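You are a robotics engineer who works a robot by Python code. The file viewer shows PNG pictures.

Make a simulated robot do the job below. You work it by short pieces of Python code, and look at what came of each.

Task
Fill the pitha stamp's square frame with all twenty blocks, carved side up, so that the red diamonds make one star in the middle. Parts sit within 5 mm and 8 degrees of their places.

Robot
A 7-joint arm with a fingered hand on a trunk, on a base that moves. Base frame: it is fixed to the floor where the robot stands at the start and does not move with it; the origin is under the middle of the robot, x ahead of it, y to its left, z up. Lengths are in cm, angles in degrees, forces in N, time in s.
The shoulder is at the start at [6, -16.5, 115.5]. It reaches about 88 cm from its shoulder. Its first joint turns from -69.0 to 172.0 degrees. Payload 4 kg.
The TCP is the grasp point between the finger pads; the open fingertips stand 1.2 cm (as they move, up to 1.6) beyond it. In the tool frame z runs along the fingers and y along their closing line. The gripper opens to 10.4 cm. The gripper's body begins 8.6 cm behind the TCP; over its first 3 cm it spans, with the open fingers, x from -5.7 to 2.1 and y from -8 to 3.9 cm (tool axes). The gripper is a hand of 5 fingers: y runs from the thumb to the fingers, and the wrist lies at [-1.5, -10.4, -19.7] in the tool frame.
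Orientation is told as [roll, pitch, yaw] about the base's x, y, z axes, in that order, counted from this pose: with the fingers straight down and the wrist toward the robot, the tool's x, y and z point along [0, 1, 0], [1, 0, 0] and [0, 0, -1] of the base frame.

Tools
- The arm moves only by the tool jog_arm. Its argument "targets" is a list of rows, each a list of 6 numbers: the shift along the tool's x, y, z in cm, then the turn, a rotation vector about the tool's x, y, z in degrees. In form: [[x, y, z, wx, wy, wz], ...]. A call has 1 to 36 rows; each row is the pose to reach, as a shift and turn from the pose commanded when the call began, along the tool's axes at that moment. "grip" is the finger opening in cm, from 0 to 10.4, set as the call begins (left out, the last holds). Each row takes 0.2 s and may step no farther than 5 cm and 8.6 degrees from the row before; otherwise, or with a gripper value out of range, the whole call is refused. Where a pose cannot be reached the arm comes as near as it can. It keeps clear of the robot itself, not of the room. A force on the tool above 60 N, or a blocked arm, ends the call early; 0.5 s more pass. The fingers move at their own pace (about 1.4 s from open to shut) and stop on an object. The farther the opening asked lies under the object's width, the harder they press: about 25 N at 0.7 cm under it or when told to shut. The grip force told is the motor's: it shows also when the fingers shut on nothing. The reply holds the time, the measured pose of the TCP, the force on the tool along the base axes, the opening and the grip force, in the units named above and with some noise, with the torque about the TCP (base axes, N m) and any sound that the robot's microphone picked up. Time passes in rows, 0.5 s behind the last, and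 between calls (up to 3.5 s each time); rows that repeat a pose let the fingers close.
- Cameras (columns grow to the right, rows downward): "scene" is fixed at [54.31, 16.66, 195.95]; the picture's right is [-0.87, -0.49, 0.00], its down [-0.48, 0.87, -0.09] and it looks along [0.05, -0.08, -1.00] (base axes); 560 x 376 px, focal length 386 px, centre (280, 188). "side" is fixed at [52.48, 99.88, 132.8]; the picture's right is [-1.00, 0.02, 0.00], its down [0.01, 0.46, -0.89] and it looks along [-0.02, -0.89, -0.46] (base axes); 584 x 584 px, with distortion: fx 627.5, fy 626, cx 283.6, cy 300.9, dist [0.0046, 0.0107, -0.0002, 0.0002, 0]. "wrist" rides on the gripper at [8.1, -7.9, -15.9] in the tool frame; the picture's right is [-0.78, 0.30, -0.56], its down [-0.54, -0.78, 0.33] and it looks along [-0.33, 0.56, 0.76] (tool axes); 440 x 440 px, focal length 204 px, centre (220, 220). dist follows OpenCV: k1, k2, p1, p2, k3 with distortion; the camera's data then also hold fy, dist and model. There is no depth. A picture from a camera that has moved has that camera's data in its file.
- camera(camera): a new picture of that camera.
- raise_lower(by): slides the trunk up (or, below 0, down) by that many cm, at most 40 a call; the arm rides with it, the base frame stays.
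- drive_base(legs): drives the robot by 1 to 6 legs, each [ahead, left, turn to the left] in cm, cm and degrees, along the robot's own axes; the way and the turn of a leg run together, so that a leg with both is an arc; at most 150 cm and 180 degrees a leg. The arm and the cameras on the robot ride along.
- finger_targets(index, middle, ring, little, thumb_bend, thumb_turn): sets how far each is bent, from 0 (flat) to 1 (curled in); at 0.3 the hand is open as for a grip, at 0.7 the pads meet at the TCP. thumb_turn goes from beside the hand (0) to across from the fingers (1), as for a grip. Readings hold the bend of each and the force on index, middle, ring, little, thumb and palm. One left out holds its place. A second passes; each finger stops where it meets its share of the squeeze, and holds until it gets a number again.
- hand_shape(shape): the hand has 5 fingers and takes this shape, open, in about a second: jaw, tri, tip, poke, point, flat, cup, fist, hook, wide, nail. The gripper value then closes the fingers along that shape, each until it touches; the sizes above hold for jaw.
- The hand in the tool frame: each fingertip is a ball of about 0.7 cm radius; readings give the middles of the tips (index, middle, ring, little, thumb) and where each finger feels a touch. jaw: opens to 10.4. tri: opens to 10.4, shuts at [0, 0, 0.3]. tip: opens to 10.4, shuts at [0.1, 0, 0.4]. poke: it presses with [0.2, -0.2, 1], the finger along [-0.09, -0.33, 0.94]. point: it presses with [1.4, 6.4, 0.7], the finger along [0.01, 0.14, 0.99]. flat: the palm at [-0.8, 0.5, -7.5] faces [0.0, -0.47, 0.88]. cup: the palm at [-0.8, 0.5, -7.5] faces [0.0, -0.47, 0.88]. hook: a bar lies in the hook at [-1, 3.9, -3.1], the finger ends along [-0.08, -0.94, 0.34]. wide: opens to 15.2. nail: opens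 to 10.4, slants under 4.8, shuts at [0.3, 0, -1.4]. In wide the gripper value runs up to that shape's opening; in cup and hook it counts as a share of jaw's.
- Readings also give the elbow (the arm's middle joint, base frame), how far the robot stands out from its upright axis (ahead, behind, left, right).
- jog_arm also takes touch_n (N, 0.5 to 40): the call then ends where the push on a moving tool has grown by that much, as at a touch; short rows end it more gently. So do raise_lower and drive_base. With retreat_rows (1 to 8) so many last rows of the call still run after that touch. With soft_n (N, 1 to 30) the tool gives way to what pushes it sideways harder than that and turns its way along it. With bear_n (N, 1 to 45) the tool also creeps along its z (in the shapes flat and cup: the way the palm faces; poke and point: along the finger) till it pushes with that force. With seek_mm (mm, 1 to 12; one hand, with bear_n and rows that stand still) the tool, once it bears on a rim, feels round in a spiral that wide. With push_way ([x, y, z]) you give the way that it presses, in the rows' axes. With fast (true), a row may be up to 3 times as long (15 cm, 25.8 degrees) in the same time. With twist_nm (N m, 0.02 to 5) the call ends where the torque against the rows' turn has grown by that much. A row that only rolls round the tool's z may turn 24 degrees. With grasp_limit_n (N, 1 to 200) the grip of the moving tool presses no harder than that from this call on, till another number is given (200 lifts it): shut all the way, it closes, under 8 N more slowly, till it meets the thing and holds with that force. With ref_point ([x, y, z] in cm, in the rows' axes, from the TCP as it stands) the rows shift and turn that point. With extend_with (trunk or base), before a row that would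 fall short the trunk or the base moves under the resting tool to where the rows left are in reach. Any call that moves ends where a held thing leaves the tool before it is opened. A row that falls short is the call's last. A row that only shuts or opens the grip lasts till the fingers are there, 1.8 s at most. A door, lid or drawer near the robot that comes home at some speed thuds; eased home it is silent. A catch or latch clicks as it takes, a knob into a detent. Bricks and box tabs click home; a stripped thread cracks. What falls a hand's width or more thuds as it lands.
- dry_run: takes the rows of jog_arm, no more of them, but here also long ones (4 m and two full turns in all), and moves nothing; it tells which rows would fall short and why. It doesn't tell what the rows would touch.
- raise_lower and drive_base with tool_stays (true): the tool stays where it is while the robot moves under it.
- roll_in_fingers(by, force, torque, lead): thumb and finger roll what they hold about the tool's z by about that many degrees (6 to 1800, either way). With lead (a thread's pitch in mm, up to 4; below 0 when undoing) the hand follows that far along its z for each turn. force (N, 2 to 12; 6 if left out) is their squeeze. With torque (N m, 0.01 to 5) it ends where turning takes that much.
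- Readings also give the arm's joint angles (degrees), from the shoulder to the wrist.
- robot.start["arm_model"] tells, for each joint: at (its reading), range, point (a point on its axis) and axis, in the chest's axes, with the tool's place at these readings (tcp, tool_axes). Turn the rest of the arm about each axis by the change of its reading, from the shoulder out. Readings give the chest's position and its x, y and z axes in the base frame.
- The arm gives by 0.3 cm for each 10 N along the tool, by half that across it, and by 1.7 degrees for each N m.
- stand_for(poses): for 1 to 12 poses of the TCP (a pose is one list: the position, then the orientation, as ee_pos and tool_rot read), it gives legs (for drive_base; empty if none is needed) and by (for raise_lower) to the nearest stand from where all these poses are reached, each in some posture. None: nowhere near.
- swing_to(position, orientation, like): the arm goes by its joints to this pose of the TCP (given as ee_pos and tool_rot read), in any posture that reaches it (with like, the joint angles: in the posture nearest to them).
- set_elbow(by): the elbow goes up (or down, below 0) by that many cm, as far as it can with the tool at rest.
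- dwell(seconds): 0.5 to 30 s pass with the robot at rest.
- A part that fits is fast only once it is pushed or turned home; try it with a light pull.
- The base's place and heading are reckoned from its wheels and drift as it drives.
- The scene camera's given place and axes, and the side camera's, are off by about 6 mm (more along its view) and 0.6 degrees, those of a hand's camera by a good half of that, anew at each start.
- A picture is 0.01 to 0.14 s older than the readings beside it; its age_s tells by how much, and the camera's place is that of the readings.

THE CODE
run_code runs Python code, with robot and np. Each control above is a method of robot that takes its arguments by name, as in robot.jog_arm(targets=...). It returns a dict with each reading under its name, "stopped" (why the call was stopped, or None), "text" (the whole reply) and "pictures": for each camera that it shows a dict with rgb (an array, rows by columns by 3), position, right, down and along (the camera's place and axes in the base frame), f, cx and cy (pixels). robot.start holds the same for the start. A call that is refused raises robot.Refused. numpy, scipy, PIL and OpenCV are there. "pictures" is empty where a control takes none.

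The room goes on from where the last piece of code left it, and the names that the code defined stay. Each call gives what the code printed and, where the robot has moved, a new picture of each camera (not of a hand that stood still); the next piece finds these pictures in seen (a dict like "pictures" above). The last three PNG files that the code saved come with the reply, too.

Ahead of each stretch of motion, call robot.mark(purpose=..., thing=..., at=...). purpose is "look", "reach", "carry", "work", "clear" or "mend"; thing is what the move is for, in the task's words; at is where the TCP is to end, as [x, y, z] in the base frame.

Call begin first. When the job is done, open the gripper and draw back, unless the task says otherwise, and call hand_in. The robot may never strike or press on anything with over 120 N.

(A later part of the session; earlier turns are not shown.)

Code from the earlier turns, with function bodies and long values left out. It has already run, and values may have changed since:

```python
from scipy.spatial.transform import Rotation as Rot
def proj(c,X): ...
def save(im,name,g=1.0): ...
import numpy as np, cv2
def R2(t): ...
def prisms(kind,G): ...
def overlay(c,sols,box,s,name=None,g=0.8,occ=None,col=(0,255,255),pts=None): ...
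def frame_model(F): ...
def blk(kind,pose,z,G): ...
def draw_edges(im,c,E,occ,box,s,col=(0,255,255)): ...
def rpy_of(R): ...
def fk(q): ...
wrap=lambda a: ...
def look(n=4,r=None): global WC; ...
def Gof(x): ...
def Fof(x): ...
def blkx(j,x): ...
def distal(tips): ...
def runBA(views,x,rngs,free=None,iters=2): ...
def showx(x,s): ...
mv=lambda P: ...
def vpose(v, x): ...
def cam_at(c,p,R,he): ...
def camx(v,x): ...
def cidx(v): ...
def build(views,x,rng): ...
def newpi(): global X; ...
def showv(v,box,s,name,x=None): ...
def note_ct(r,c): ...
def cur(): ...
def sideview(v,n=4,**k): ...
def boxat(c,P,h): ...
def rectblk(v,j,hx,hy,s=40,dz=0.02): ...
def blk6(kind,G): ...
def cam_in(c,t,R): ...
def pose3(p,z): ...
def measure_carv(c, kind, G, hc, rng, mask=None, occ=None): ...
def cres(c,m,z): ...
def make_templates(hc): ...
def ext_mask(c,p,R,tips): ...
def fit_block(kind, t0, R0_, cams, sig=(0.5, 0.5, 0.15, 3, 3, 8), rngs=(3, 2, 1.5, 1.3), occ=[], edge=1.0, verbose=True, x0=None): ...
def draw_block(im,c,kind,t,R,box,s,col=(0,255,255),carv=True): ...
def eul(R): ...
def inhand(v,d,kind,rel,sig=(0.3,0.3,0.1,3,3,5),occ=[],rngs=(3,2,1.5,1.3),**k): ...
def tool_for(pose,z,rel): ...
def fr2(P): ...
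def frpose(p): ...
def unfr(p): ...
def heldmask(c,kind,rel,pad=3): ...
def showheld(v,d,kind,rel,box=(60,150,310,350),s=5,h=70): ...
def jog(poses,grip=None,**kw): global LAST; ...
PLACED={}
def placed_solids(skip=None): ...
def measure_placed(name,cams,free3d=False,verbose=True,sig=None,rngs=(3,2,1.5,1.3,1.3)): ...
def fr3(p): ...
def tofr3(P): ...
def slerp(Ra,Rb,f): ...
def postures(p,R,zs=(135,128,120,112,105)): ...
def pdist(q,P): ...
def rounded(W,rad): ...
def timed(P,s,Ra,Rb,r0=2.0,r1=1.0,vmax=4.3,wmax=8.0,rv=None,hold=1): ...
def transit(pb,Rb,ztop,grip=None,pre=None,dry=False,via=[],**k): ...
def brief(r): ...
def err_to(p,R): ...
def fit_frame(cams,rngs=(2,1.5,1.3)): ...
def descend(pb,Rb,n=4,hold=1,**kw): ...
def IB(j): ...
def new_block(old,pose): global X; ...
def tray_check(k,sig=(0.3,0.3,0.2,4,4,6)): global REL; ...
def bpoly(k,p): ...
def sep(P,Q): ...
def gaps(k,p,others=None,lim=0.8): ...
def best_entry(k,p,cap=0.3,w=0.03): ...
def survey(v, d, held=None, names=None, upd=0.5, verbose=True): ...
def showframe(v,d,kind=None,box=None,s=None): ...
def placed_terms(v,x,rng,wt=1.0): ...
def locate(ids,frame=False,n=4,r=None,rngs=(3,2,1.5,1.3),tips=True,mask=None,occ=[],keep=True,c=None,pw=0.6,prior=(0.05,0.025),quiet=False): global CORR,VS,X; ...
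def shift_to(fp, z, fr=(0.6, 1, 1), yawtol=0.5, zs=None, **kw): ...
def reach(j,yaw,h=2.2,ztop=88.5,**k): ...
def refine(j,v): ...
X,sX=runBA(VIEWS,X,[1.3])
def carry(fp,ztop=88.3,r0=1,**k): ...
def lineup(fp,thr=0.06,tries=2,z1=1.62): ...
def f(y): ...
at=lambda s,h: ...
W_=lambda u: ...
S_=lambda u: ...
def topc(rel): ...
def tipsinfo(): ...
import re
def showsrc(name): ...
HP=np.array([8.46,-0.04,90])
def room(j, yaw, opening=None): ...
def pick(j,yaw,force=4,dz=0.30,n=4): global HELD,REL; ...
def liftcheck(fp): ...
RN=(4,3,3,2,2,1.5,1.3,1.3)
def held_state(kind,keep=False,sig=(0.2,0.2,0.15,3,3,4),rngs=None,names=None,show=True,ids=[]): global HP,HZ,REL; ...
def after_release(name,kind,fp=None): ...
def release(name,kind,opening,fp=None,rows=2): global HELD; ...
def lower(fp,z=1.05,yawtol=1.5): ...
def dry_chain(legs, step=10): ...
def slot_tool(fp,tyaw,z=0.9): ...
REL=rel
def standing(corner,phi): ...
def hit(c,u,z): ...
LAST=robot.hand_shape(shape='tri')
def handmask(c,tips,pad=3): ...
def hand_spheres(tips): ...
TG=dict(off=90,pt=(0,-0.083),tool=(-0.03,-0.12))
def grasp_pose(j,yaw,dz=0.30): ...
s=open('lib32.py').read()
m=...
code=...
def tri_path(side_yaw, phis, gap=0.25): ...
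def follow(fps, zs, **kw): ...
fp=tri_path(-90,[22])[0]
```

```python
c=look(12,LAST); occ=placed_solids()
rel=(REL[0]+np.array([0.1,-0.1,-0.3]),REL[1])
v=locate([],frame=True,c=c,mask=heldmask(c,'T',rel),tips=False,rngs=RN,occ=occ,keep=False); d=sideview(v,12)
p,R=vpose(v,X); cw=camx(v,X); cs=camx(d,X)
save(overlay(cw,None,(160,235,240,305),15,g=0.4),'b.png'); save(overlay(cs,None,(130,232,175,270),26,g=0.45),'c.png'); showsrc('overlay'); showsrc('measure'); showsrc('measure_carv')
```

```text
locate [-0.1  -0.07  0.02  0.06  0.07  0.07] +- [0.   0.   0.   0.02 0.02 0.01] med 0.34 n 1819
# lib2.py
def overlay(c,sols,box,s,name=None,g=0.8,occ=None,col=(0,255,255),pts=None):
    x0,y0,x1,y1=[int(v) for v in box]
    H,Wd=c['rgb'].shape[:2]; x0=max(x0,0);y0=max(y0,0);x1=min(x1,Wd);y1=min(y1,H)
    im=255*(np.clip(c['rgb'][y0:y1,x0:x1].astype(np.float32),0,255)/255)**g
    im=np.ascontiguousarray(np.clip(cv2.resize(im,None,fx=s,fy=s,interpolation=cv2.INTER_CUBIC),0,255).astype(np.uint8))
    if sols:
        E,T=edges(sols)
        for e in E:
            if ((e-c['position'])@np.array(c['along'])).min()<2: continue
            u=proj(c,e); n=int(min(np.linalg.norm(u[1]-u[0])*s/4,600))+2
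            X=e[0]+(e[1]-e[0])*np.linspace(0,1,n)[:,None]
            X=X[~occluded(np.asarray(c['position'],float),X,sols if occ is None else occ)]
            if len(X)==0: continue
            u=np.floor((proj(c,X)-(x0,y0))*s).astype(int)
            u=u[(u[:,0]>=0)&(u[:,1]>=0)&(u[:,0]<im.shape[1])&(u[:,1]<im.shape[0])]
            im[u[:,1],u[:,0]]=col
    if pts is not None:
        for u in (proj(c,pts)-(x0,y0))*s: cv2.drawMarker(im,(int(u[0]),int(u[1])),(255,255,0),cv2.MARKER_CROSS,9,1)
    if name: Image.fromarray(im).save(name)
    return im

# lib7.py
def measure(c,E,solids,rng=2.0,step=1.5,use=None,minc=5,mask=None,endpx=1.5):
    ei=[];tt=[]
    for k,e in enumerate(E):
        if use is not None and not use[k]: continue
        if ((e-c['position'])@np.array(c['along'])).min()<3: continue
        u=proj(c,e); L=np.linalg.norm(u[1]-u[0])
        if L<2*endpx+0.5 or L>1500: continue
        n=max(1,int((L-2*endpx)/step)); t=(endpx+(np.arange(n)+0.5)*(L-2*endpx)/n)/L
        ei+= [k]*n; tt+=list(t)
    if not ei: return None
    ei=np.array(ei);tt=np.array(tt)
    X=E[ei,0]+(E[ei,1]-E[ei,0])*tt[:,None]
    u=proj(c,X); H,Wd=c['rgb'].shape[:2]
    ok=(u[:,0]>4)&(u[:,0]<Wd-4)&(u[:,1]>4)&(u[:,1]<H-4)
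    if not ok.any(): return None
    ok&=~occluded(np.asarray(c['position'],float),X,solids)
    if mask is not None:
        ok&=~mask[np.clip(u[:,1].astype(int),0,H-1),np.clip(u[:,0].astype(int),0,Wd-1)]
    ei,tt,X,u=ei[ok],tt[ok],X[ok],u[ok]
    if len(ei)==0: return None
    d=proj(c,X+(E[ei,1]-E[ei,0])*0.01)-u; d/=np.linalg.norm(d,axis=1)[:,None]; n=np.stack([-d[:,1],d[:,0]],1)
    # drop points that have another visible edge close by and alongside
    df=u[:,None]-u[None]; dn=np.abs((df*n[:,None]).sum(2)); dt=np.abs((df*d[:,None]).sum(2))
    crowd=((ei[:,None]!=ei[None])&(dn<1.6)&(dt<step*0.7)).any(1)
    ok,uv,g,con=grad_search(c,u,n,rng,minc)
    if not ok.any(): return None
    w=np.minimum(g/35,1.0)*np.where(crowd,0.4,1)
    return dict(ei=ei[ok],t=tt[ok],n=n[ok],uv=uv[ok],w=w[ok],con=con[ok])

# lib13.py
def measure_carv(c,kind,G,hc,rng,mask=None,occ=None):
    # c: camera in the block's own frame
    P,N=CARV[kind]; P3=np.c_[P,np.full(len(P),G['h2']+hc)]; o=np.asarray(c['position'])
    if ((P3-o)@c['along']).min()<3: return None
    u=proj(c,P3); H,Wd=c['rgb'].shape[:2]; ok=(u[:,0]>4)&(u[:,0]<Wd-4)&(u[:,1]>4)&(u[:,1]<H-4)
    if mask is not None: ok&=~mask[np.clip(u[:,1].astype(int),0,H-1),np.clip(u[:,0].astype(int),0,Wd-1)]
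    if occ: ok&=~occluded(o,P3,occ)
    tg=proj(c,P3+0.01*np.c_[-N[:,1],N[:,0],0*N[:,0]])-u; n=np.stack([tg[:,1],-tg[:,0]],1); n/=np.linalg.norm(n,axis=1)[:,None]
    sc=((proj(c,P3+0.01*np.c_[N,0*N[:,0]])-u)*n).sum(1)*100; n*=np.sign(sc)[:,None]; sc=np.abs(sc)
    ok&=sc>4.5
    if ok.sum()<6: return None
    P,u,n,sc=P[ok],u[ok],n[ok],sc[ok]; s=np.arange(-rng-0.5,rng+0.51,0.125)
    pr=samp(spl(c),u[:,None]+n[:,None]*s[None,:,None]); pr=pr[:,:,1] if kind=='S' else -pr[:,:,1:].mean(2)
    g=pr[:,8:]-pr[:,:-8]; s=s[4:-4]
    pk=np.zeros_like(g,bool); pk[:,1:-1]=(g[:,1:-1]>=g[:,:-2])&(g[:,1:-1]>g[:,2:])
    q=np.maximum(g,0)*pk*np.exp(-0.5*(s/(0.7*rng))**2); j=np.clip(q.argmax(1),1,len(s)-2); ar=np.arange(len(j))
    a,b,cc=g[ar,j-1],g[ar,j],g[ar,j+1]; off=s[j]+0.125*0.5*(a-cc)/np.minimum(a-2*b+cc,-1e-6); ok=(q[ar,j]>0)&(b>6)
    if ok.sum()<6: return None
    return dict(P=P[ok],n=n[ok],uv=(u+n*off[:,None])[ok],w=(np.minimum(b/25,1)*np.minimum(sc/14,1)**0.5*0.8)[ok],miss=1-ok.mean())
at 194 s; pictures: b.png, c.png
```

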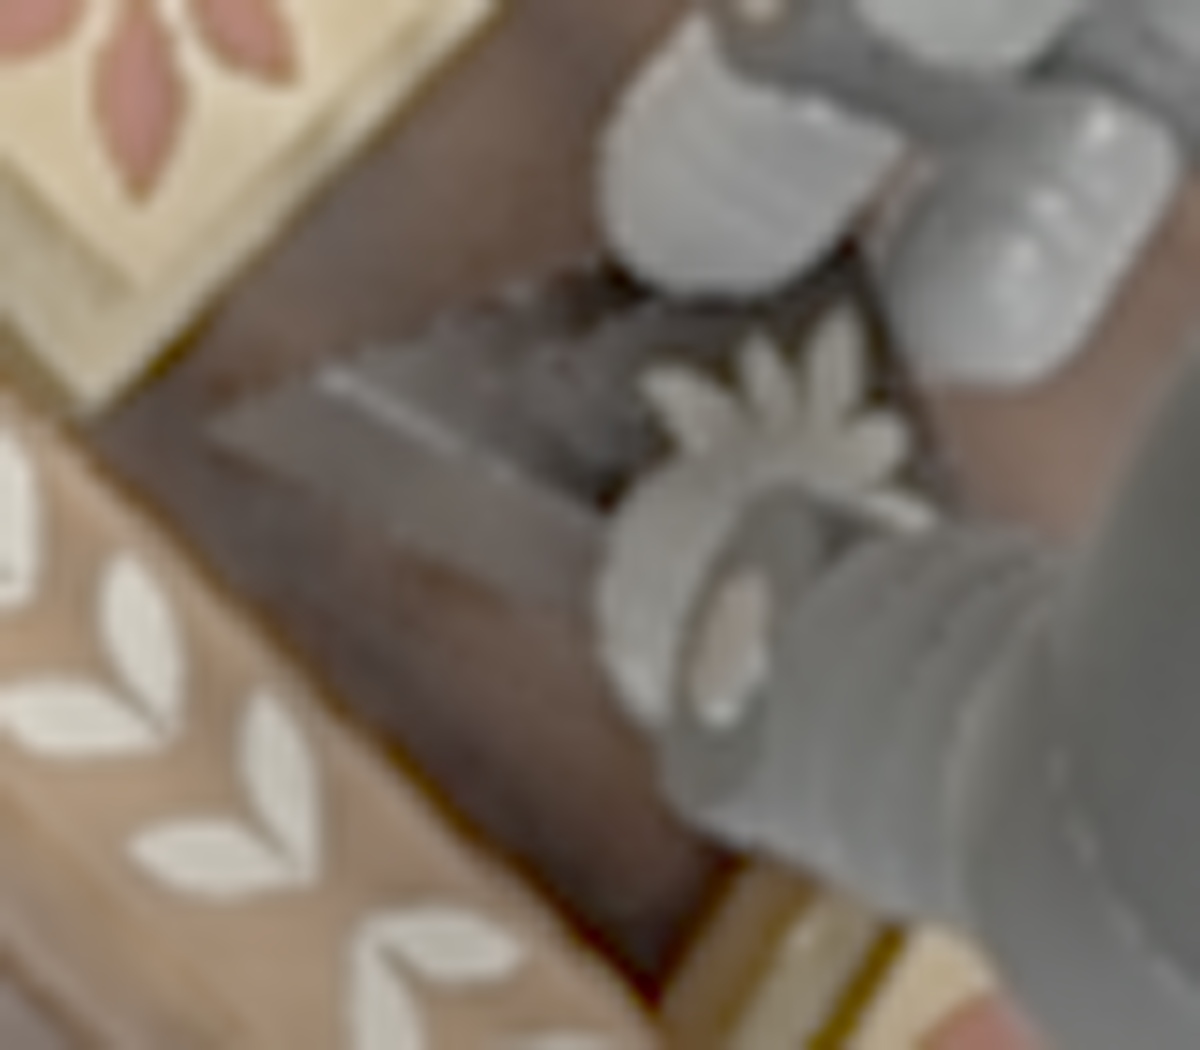

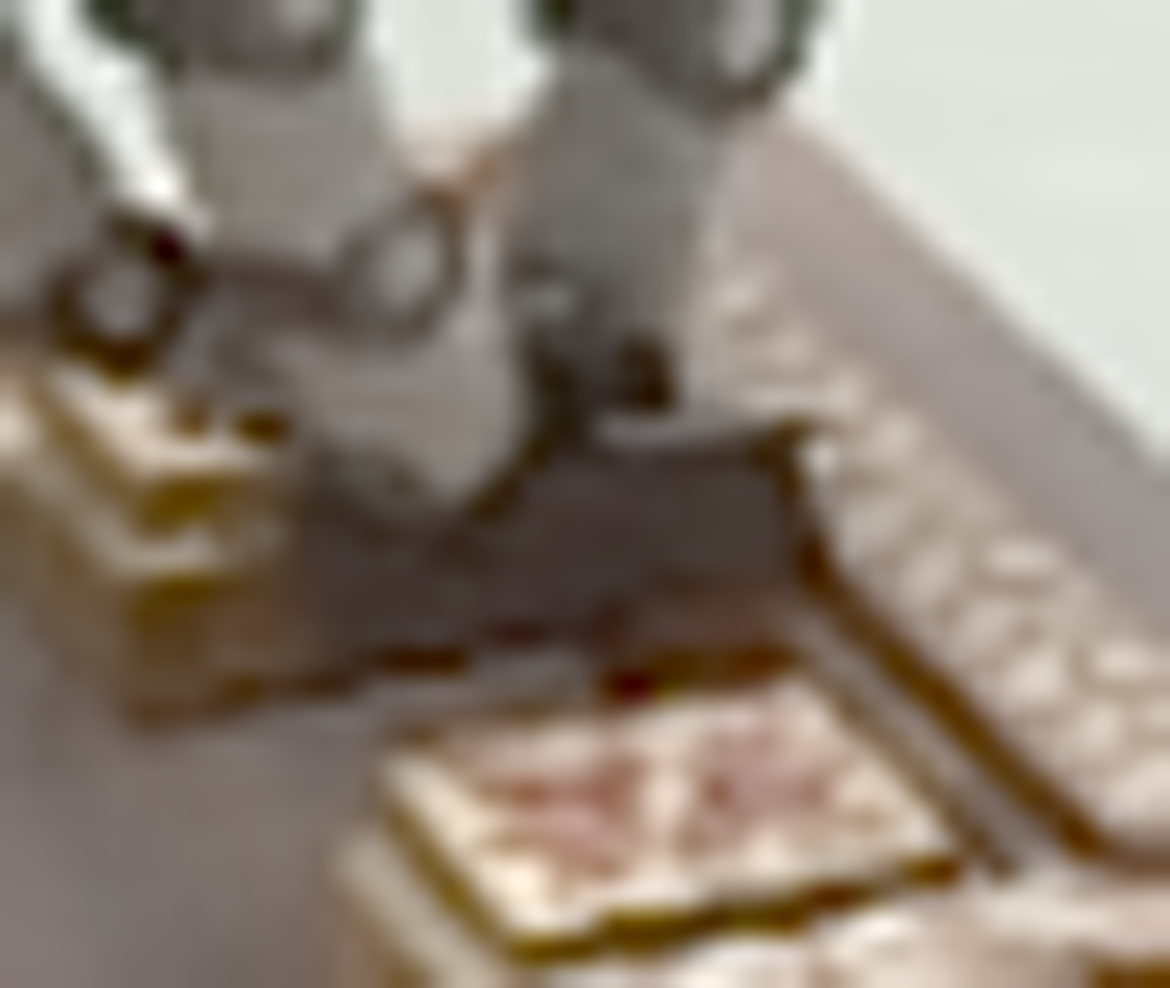

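```python
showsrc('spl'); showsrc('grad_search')
code='''
from scipy.optimize import least_squares
def boost(c,g=0.5,k=2.0):
    o={a:b for a,b in c.items() if a not in ('spl','sp','_spl')}; o['rgb']=k*255*(np.clip(c['rgb'].astype(float),1,255)/255)**g; return o
def ptfit(kind,t0,R0_,obs,sig=(0.3,0.3,0.1,3,3,6)):
    # obs: (camera, pixel, vertex) or (camera, pixel, vertex, vertex) for a point on an edge; vertex=(prism, index, top?)
    G=Gof(X); PR=prisms(kind,G); piv=np.array([0,0,G['h2']])
    def pose(x):
        R=R0_@Rot.from_rotvec(np.radians(x[3:])).as_matrix(); return t0+R0_@(x[:3]+piv)-R@piv,R
    def f(x):
        t,R=pose(x); r=[]
        for o in obs:
            U=proj(o[0],np.array([np.r_[PR[a][0][b],PR[a][1+h]] for a,b,h in o[2:]])@R.T+t)
            if len(U)==1: r+=list((U[0]-o[1])/0.6)
            else: e=(U[1]-U[0])/np.linalg.norm(U[1]-U[0]); q=o[1]-U[0]; r.append((e[0]*q[1]-e[1]*q[0])/0.5)
        return np.r_[r,x/np.array(sig)]
    s=least_squares(f,np.zeros(6)); print(' ptfit',s.x,np.round(s.fun,1)); return pose(s.x)
def setheld(kind,t,Rb,v):
    global REL,HP,HZ
    p,R=vpose(v,X); REL=(R.T@(t-p),R.T@Rb); e=eul(Rb); HP=frpose(np.r_[t[:2],e[2]]); HZ=t[2]-X[31]
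    print(' IN FRAME',HP,'above floor %.2f'%HZ,'tilt',e[:2],gaps(kind,HP),'top in tool',topc(REL))
'''
open('lib42.py','w').write(code); exec(code); print(cw.keys())
W=lambda a,b:np.array([160+a/15,235+b/15]); S_=lambda a,b:np.array([130+a/26,232+b/26])
obs=[(cw,W(205,428),(0,0,0)),(cw,W(320,375),(0,0,1)),(cw,W(858,235),(1,2,1)),(cw,W(960,500),(1,2,1),(1,1,1)),(cw,W(590,520),(0,0,1),(0,1,1)),(cw,W(590,615),(0,0,0),(0,1,0)),(cw,W(590,262),(0,0,1),(0,2,1)),(cs,S_(800,440),(0,0,1)),(cs,S_(805,575),(0,0,0)),(cs,S_(290,530),(0,2,0),(0,2,1))]
t,Rb=ptfit('T',p+R@rel[0],R@rel[1],obs,sig=(0.3,0.3,0.1,4,4,6)); setheld('T',t,Rb,v)
im=overlay(cw,None,(160,235,240,305),15,g=0.4); draw_block(im,cw,'T',t,Rb,(160,235,240,305),15); save(im,'b.png')
im=overlay(cs,None,(130,232,175,270),26,g=0.45); draw_block(im,cs,'T',t,Rb,(130,232,175,270),26); save(im,'c.png')
```

```text
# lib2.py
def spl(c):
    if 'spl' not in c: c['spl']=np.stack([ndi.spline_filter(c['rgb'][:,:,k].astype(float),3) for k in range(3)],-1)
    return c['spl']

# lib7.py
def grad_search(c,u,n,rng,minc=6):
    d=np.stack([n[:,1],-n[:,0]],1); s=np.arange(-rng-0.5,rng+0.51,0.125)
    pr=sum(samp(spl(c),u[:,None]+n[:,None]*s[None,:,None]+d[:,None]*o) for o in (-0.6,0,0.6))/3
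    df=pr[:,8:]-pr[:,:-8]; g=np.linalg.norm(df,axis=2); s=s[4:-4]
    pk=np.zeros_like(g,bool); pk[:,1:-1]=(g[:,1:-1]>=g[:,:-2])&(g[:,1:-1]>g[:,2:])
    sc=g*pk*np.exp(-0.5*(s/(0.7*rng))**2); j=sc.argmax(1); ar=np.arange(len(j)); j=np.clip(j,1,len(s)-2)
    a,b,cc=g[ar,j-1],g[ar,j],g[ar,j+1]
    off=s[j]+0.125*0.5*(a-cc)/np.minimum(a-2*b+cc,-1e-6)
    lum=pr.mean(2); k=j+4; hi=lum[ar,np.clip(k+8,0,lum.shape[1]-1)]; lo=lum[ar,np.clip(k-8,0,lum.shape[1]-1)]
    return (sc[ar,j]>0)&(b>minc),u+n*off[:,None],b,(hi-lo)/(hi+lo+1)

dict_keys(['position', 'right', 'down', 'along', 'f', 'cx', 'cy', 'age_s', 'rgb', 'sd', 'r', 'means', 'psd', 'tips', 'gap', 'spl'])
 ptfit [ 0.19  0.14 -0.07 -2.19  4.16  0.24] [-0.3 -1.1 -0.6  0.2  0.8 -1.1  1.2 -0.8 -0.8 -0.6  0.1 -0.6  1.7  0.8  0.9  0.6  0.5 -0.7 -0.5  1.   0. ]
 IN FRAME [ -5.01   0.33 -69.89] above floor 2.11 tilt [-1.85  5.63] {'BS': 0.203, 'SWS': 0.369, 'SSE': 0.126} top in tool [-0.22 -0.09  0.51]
at 194 s; pictures: b.png, c.png
```

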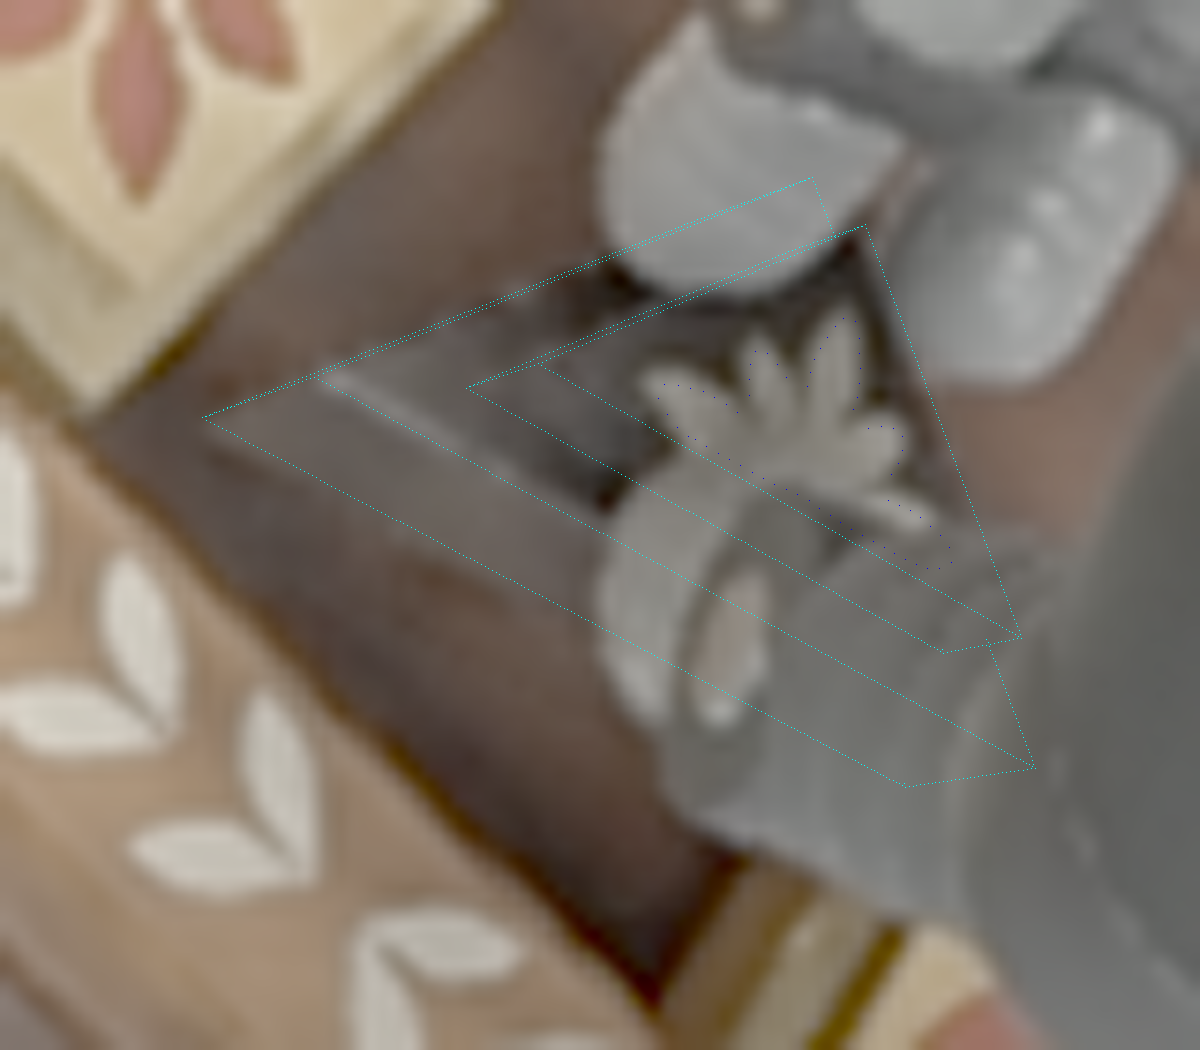

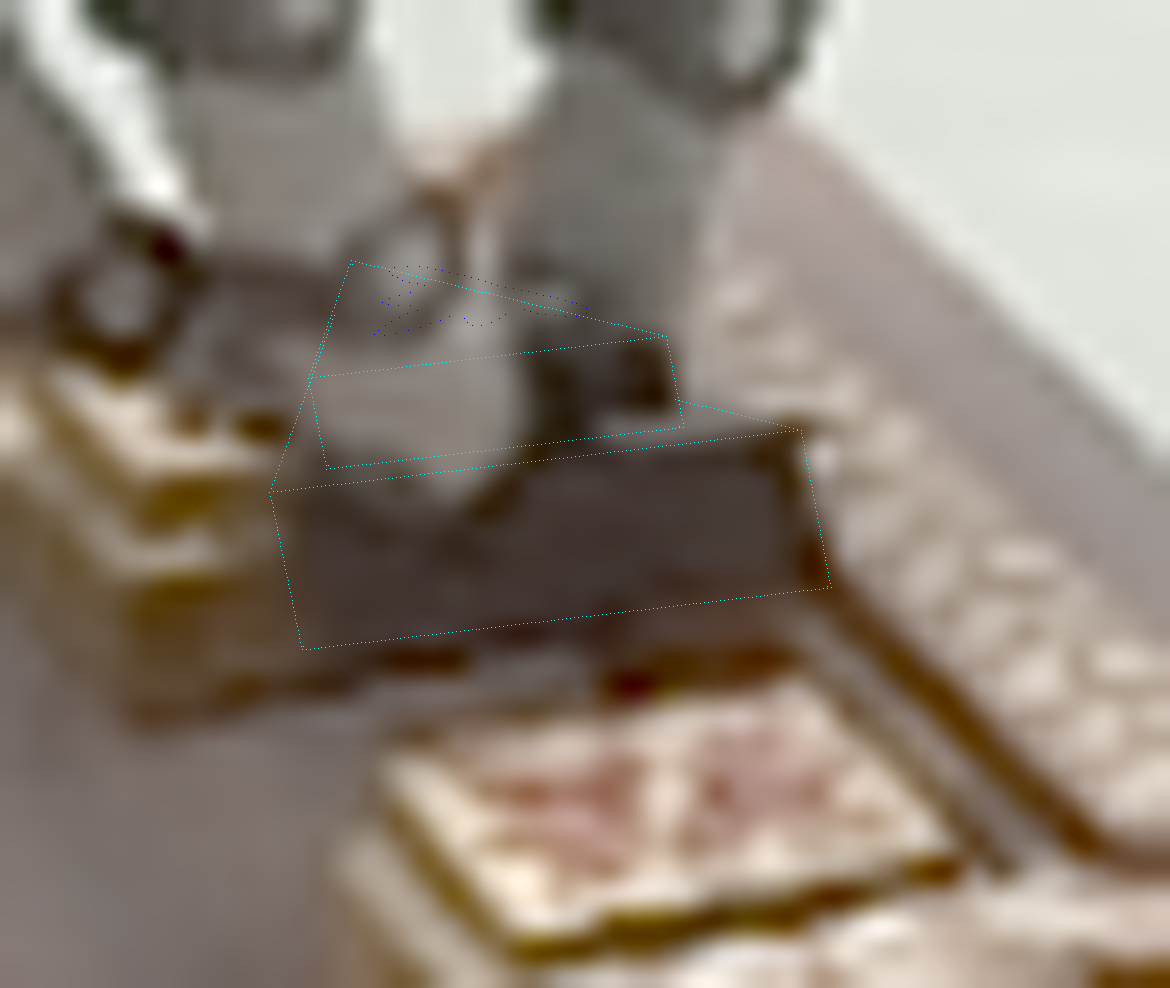

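```python
code='''
def tight_side(c,p,R,tips):
    m=np.zeros(c['rgb'].shape[:2],np.uint8)
    for P,r in hand_spheres(tips):
        low=P[2]>-0.6; P=p+R@P; u=proj(c,P)[0]; z=(P-c['position'])@c['along']; cv2.circle(m,(int(u[0]),int(u[1])),int(round(c['f']*r/z*(0.85 if low else 1)+(0 if low else 0.5))),1,-1)
    return m>0
def showT(v,d,t,Rb,kind='T'):
    cw,cs=camx(v,X),camx(d,X); b=(155,220,255,310); fs,fE=frame_model(Fof(X)); ps=placed_solids()
    u=proj(cs,t[None]+[0,0,1])[0].astype(int); b2=(u[0]-25,u[1]-20,u[0]+25,u[1]+20)
    for c,box,s,n in ((cw,b,12,'b.png'),(cs,b2,20,'c.png')):
        im=overlay(c,None,box,s,g=0.45)
        for k,q in PLACED.values(): draw_edges(im,c,blk(k,unfr(q),X[31],Gof(X))[1],fs+ps,box,s,(255,255,0))
        draw_block(im,c,kind,t,Rb,box,s); save(im,n)
def held_T(sig=(0.15,0.15,0.06,2.5,2.5,3),kind='T',show=True):
    c=look(10,LAST); occ=placed_solids()
    v=locate([],frame=True,c=c,mask=heldmask(c,kind,REL),tips=False,rngs=RN,occ=occ,keep=False); d=sideview(v,10)
    p,R=vpose(v,X); cw=camx(v,X); cs=camx(d,X)
    t,Rb=fit_block(kind,p+R@REL[0],R@REL[1],[(boost(cw),handmask(c,c['tips'],1),1),(boost(cs),tight_side(cs,p,R,c['tips']),1.5)],sig=sig,occ=occ+frame_model(Fof(X))[0][1:],rngs=(2.5,2,1.5,1.3,1.3))
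    survey(v,d,kind); setheld(kind,t,Rb,v)
    if show: showT(v,d,t,Rb,kind)
    return v,d
'''
open('lib43.py','w').write(code); exec(code)
v,d=held_T(); v,d=held_T()
```

```text
locate [-0.1  -0.07  0.02  0.05  0.07  0.07] +- [0.   0.   0.   0.02 0.02 0.01] med 0.34 n 1821
 fit T [-0.04  0.04 -0.01 -4.76 -0.44 -0.21] +- [0.02 0.01 0.02 0.44 0.69 0.4 ] [(40, 1.2), (31, 0.37), (20, 0.76)]
 survey {'BS': [0.0, 0.05, -0.02], 'BN': [0.02, 0.02, -0.1], 'BW': [0.01, -0.01, 0.17], 'SNW': [0.01, -0.02, 0.05], 'SWS': [-0.0, -0.01, -0.05]}
 IN FRAME [ -5.14   0.31 -70.07] above floor 2.11 tilt [-6.62  5.17] {'BS': 0.085, 'SWS': 0.425, 'SSE': 0.103} top in tool [-0.18 -0.05  0.52]
  locate [-0.1  -0.06  0.01  0.08  0.05  0.05] +- [0.   0.   0.   0.02 0.02 0.01] med 0.30 n 1817
 fit T [ 0.05  0.05 -0.07 -1.21  1.07 -0.1 ] +- [0.02 0.02 0.02 0.45 0.64 0.42] [(40, 0.79), (30, 0.44), (22, 0.92)]
 survey {'BS': [0.0, 0.04, -0.02], 'BN': [0.01, 0.01, -0.04], 'BW': [0.0, -0.0, 0.07], 'SNW': [0.0, -0.01, 0.01], 'SWS': [-0.0, 0.0, -0.04]}
 IN FRAME [ -5.14   0.31 -70.31] above floor 2.03 tilt [-7.84  6.22] {'BS': 0.095, 'SWS': 0.412, 'SSE': 0.104} top in tool [-0.22 -0.01  0.6 ]
at 194 s; pictures: b.png, c.png
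```

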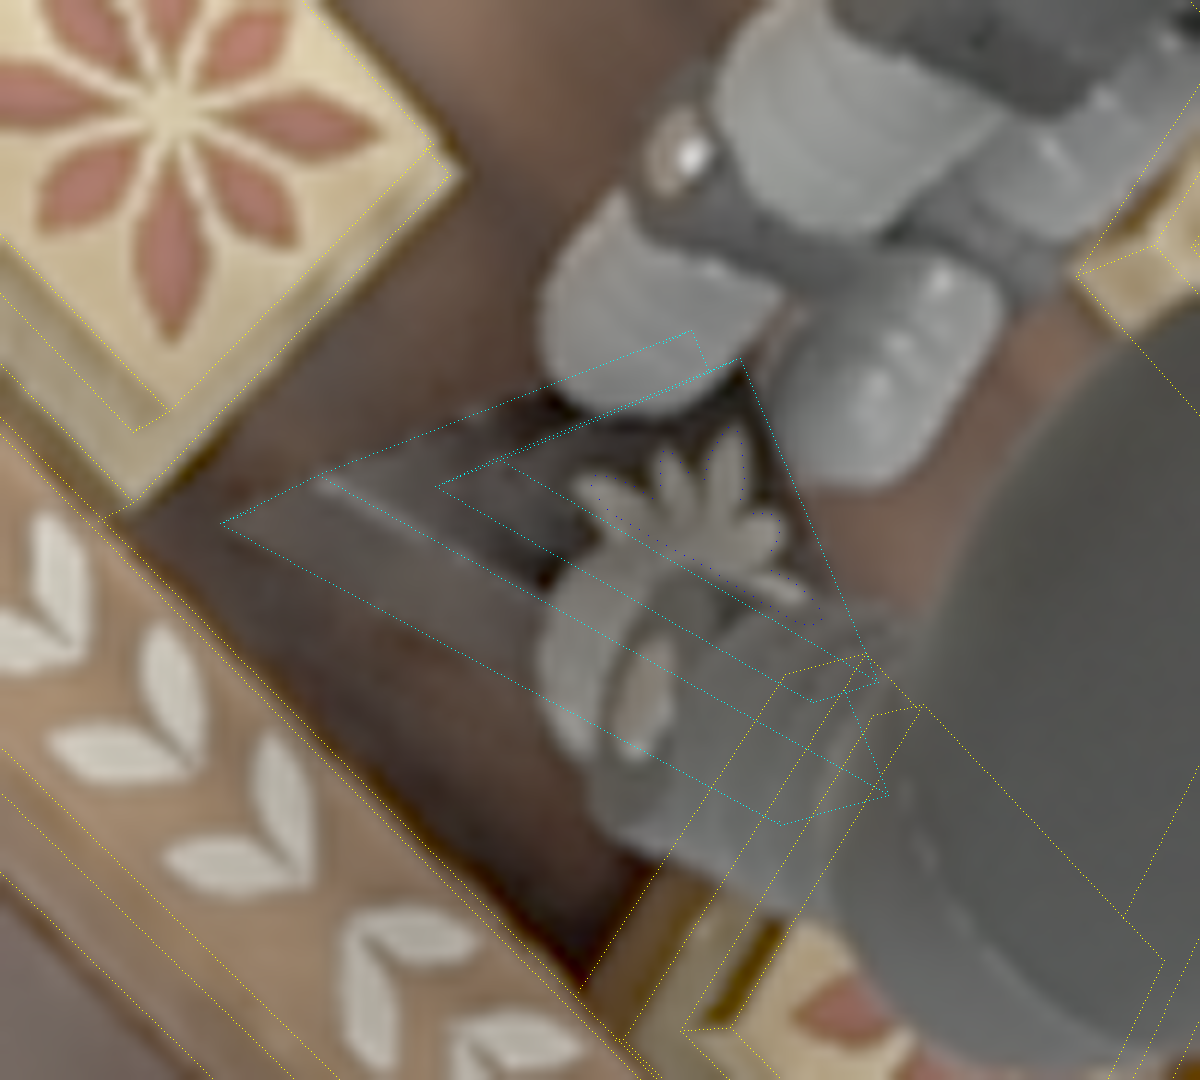

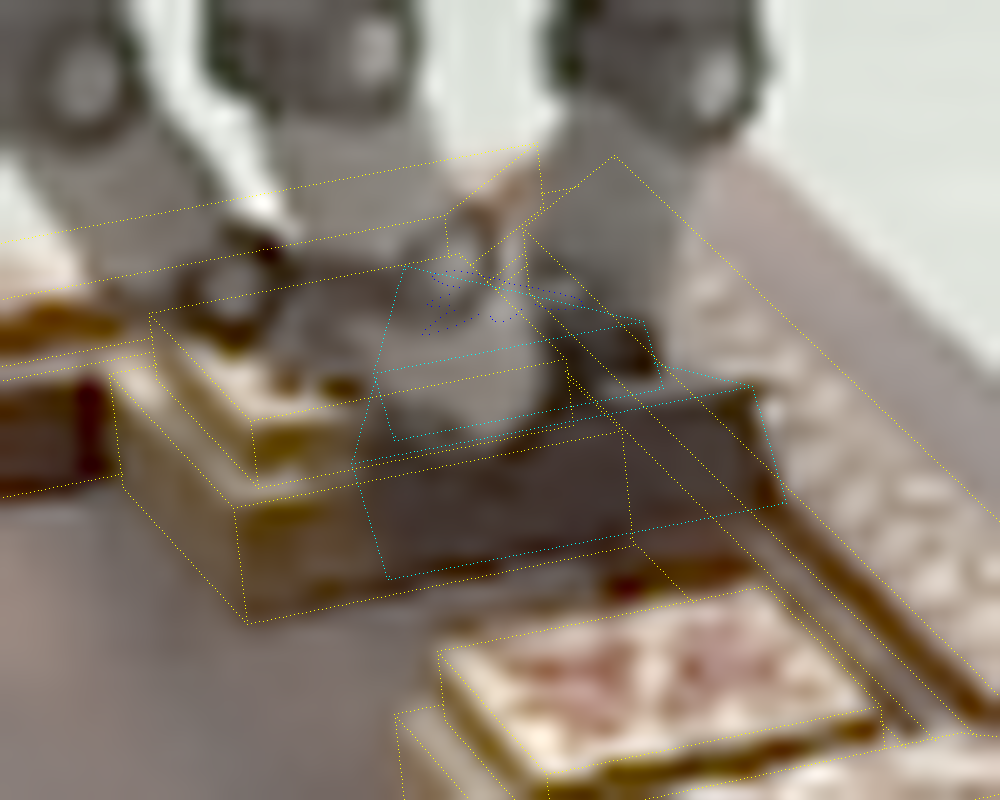

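```python
p,R=vpose(v,X); t=np.r_[unfr(np.array([-5.06,0.32,0]))[:2],X[31]+2.11]; Rb=Rot.from_euler('xyz',[-3.5,5.5,-70+X[27]],degrees=True).as_matrix(); print(eul(Rb)); setheld('T',t,Rb,v)
fp=tri_path(-90,[21],gap=0.35)[0]; print(fp,gaps('T',fp))
p1,R1=tool_for(unfr(fp),X[31]+0.85,REL); print(rpy_of(R),rpy_of(R1))
descend(p1,R1,n=4); print(LAST['finger forces']); v,d=held_T()
```

```text
[ -3.5    5.5  -41.66]
 IN FRAME [ -5.06   0.32 -70.  ] above floor 2.11 tilt [-3.5  5.5] {'BS': 0.16, 'SWS': 0.385, 'SSE': 0.114} top in tool [-0.21 -0.09  0.5 ]
[ -4.83   0.45 -69.  ] {'BS': 0.355, 'SWS': 0.282, 'SSE': 0.239}
[-0.37 -1.27 45.6 ] [-5.71 -5.02 46.72]
5 rows
  t 195.2   F [0.8, 0.6, -0.9]  gap 0.83 ff 2.3 3.1 q [  80.  131. -124.   97.  -25.   14.   97.] elb [ 45. -31. 125.] chz 122.59
   ['touch: [[0.52, 0.33, 0.58], [-0.46, 0.72, 0.5], -, -, [-0.01, -0.9, 0.38]]']
[2.3, 0.9, 0.0, 0.1, 3.1, 0.1]
  locate [-0.01  0.03  0.07  0.09  0.03  0.05] +- [0.   0.   0.   0.02 0.02 0.01] med 0.28 n 1745
 fit T [-0.08 -0.01  0.06 -1.97 -3.14 -0.78] +- [0.02 0.02 0.03 0.37 0.79 0.41] [(39, 0.79), (34, 0.62), (11, 0.48)]
 survey {'BS': [0.01, 0.02, -0.08], 'BN': [0.0, 0.01, 0.04], 'BW': [0.02, 0.0, 0.01], 'SNW': [-0.01, 0.0, 0.04], 'SWS': [0.0, 0.0, -0.08]}
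 IN FRAME [ -4.97   0.53 -69.77] above floor 0.87 tilt [-1.89 -2.83] {'BS': 0.235, 'SWS': 0.174, 'SSE': 0.325} top in tool [-0.14 -0.1   0.44]
at 195 s; pictures: scene, wrist, side, b.png, c.png
```

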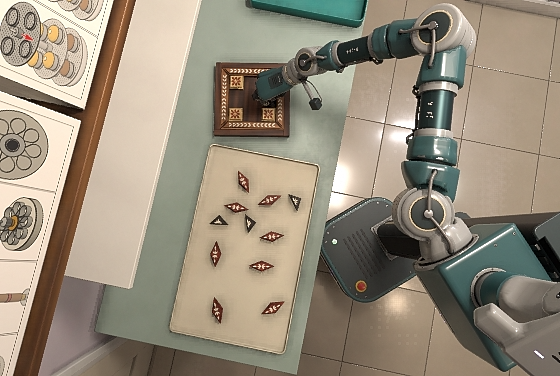

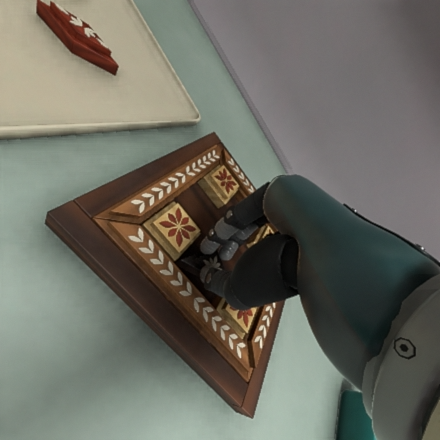

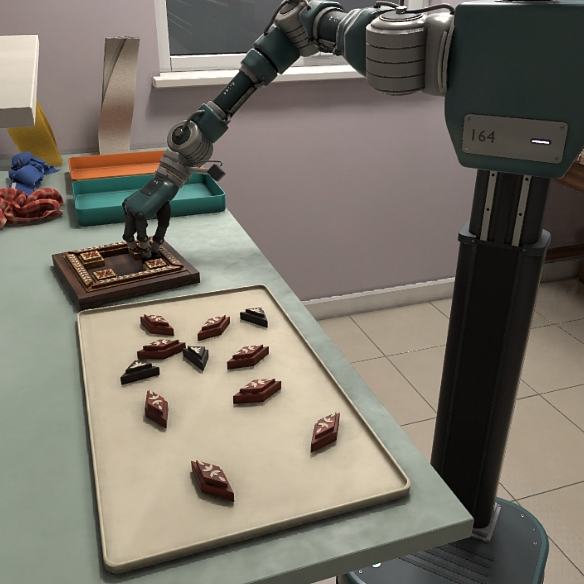

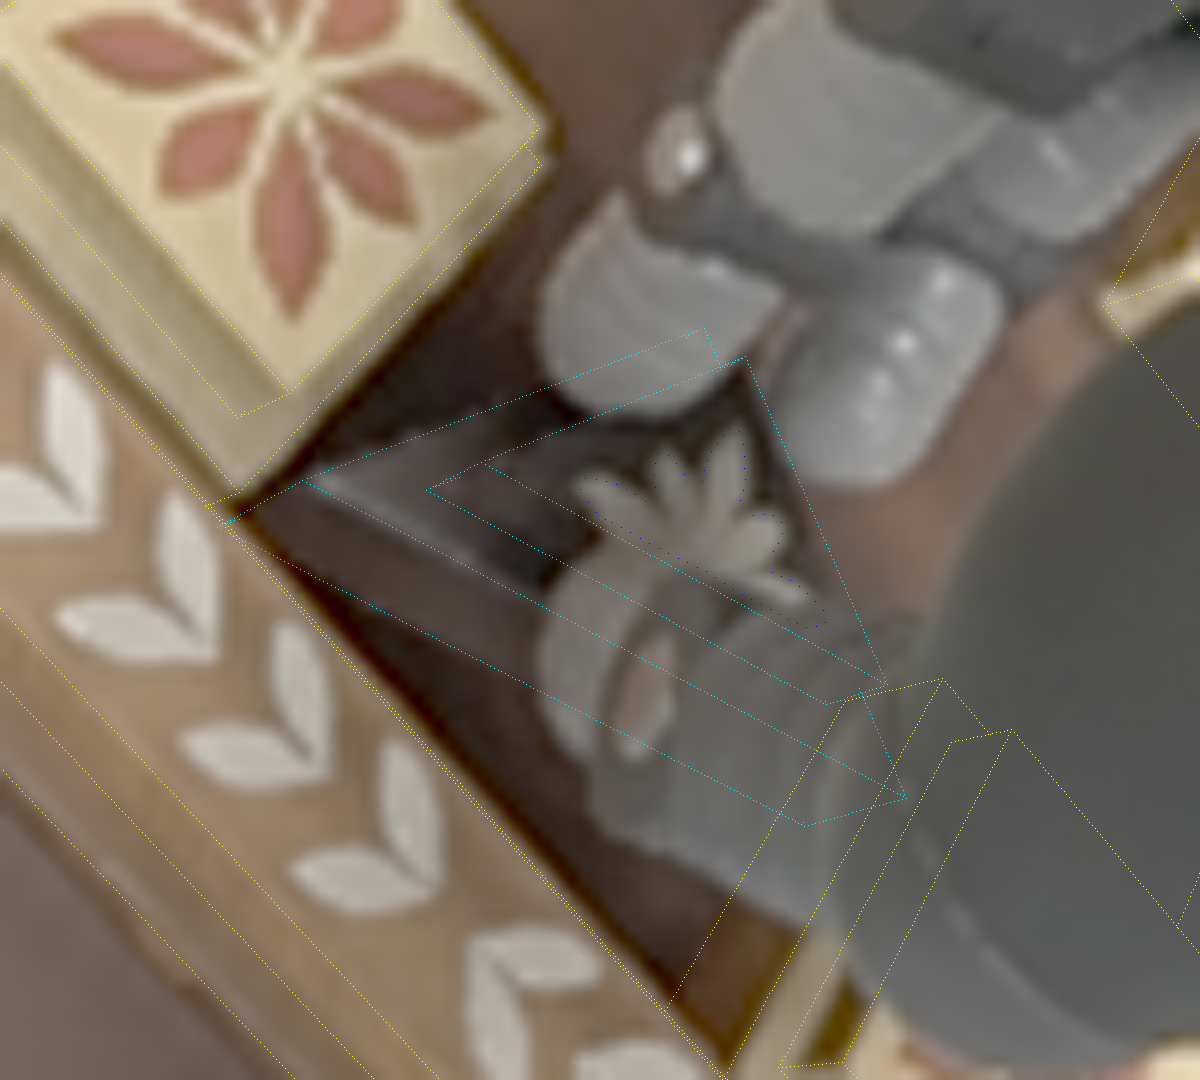

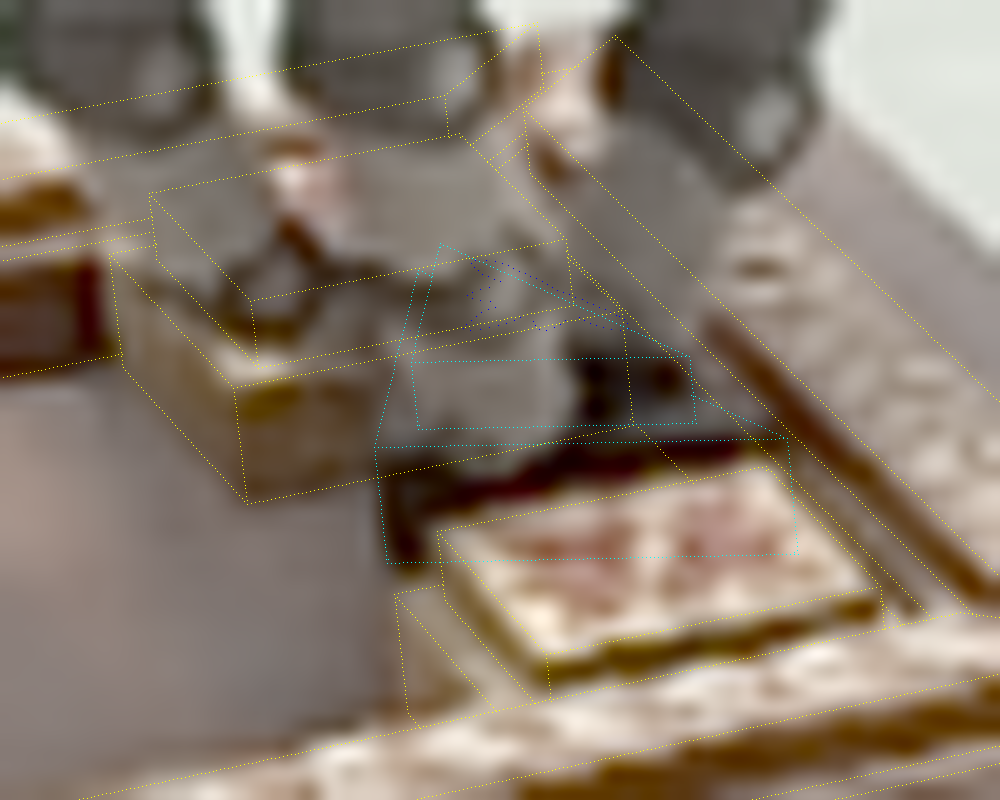

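```python
Q=tri_path(-90,[16,9,3,0,0],gap=[0.25,0.25,0.22,0.17,0.17]); 
follow(Q,[0.87,0.9,0.93,0.93,0.93]); print(LAST['finger forces']); v,d=held_T()
```

```text
5 rows
  t 196.3   F [0.3, 0.5, 0.7]  gap 0.8 ff 2.6 4.2 q [  71.  130. -124.  105.  -16.   -7.  106.] elb [ 46. -30. 128.] chz 122.6
   ['touch: [[0.54, 0.39, 0.47], [-0.6, 0.65, 0.5], -, -, [0.02, -1.09, 0.53]]']
[2.6, 1.1, 0.0, 0.1, 4.2, 0.0]
  locate [0.02 0.01 0.05 0.04 0.02 0.12] +- [0.   0.   0.   0.02 0.02 0.01] med 0.30 n 1662
 fit T [-0.    0.02  0.01 -2.03 -0.52 -0.41] +- [0.02 0.02 0.02 0.41 0.74 0.42] [(40, 1.12), (33, 0.37), (15, 1.1)]
 survey {'BS': [-0.01, 0.02, -0.05], 'BN': [-0.0, 0.01, 0.05], 'BW': [0.0, -0.0, -0.03], 'SNW': [-0.0, -0.0, 0.0], 'SWS': [0.0, 0.02, 0.08]}
 IN FRAME [ -5.98  -0.11 -90.45] above floor 0.92 tilt [-3.79 -3.41] {'BS': 0.117, 'SWS': 0.242, 'SSE': -0.067} top in tool [-0.14 -0.08  0.43]
at 196 s; pictures: scene, wrist, side, b.png, c.png
```

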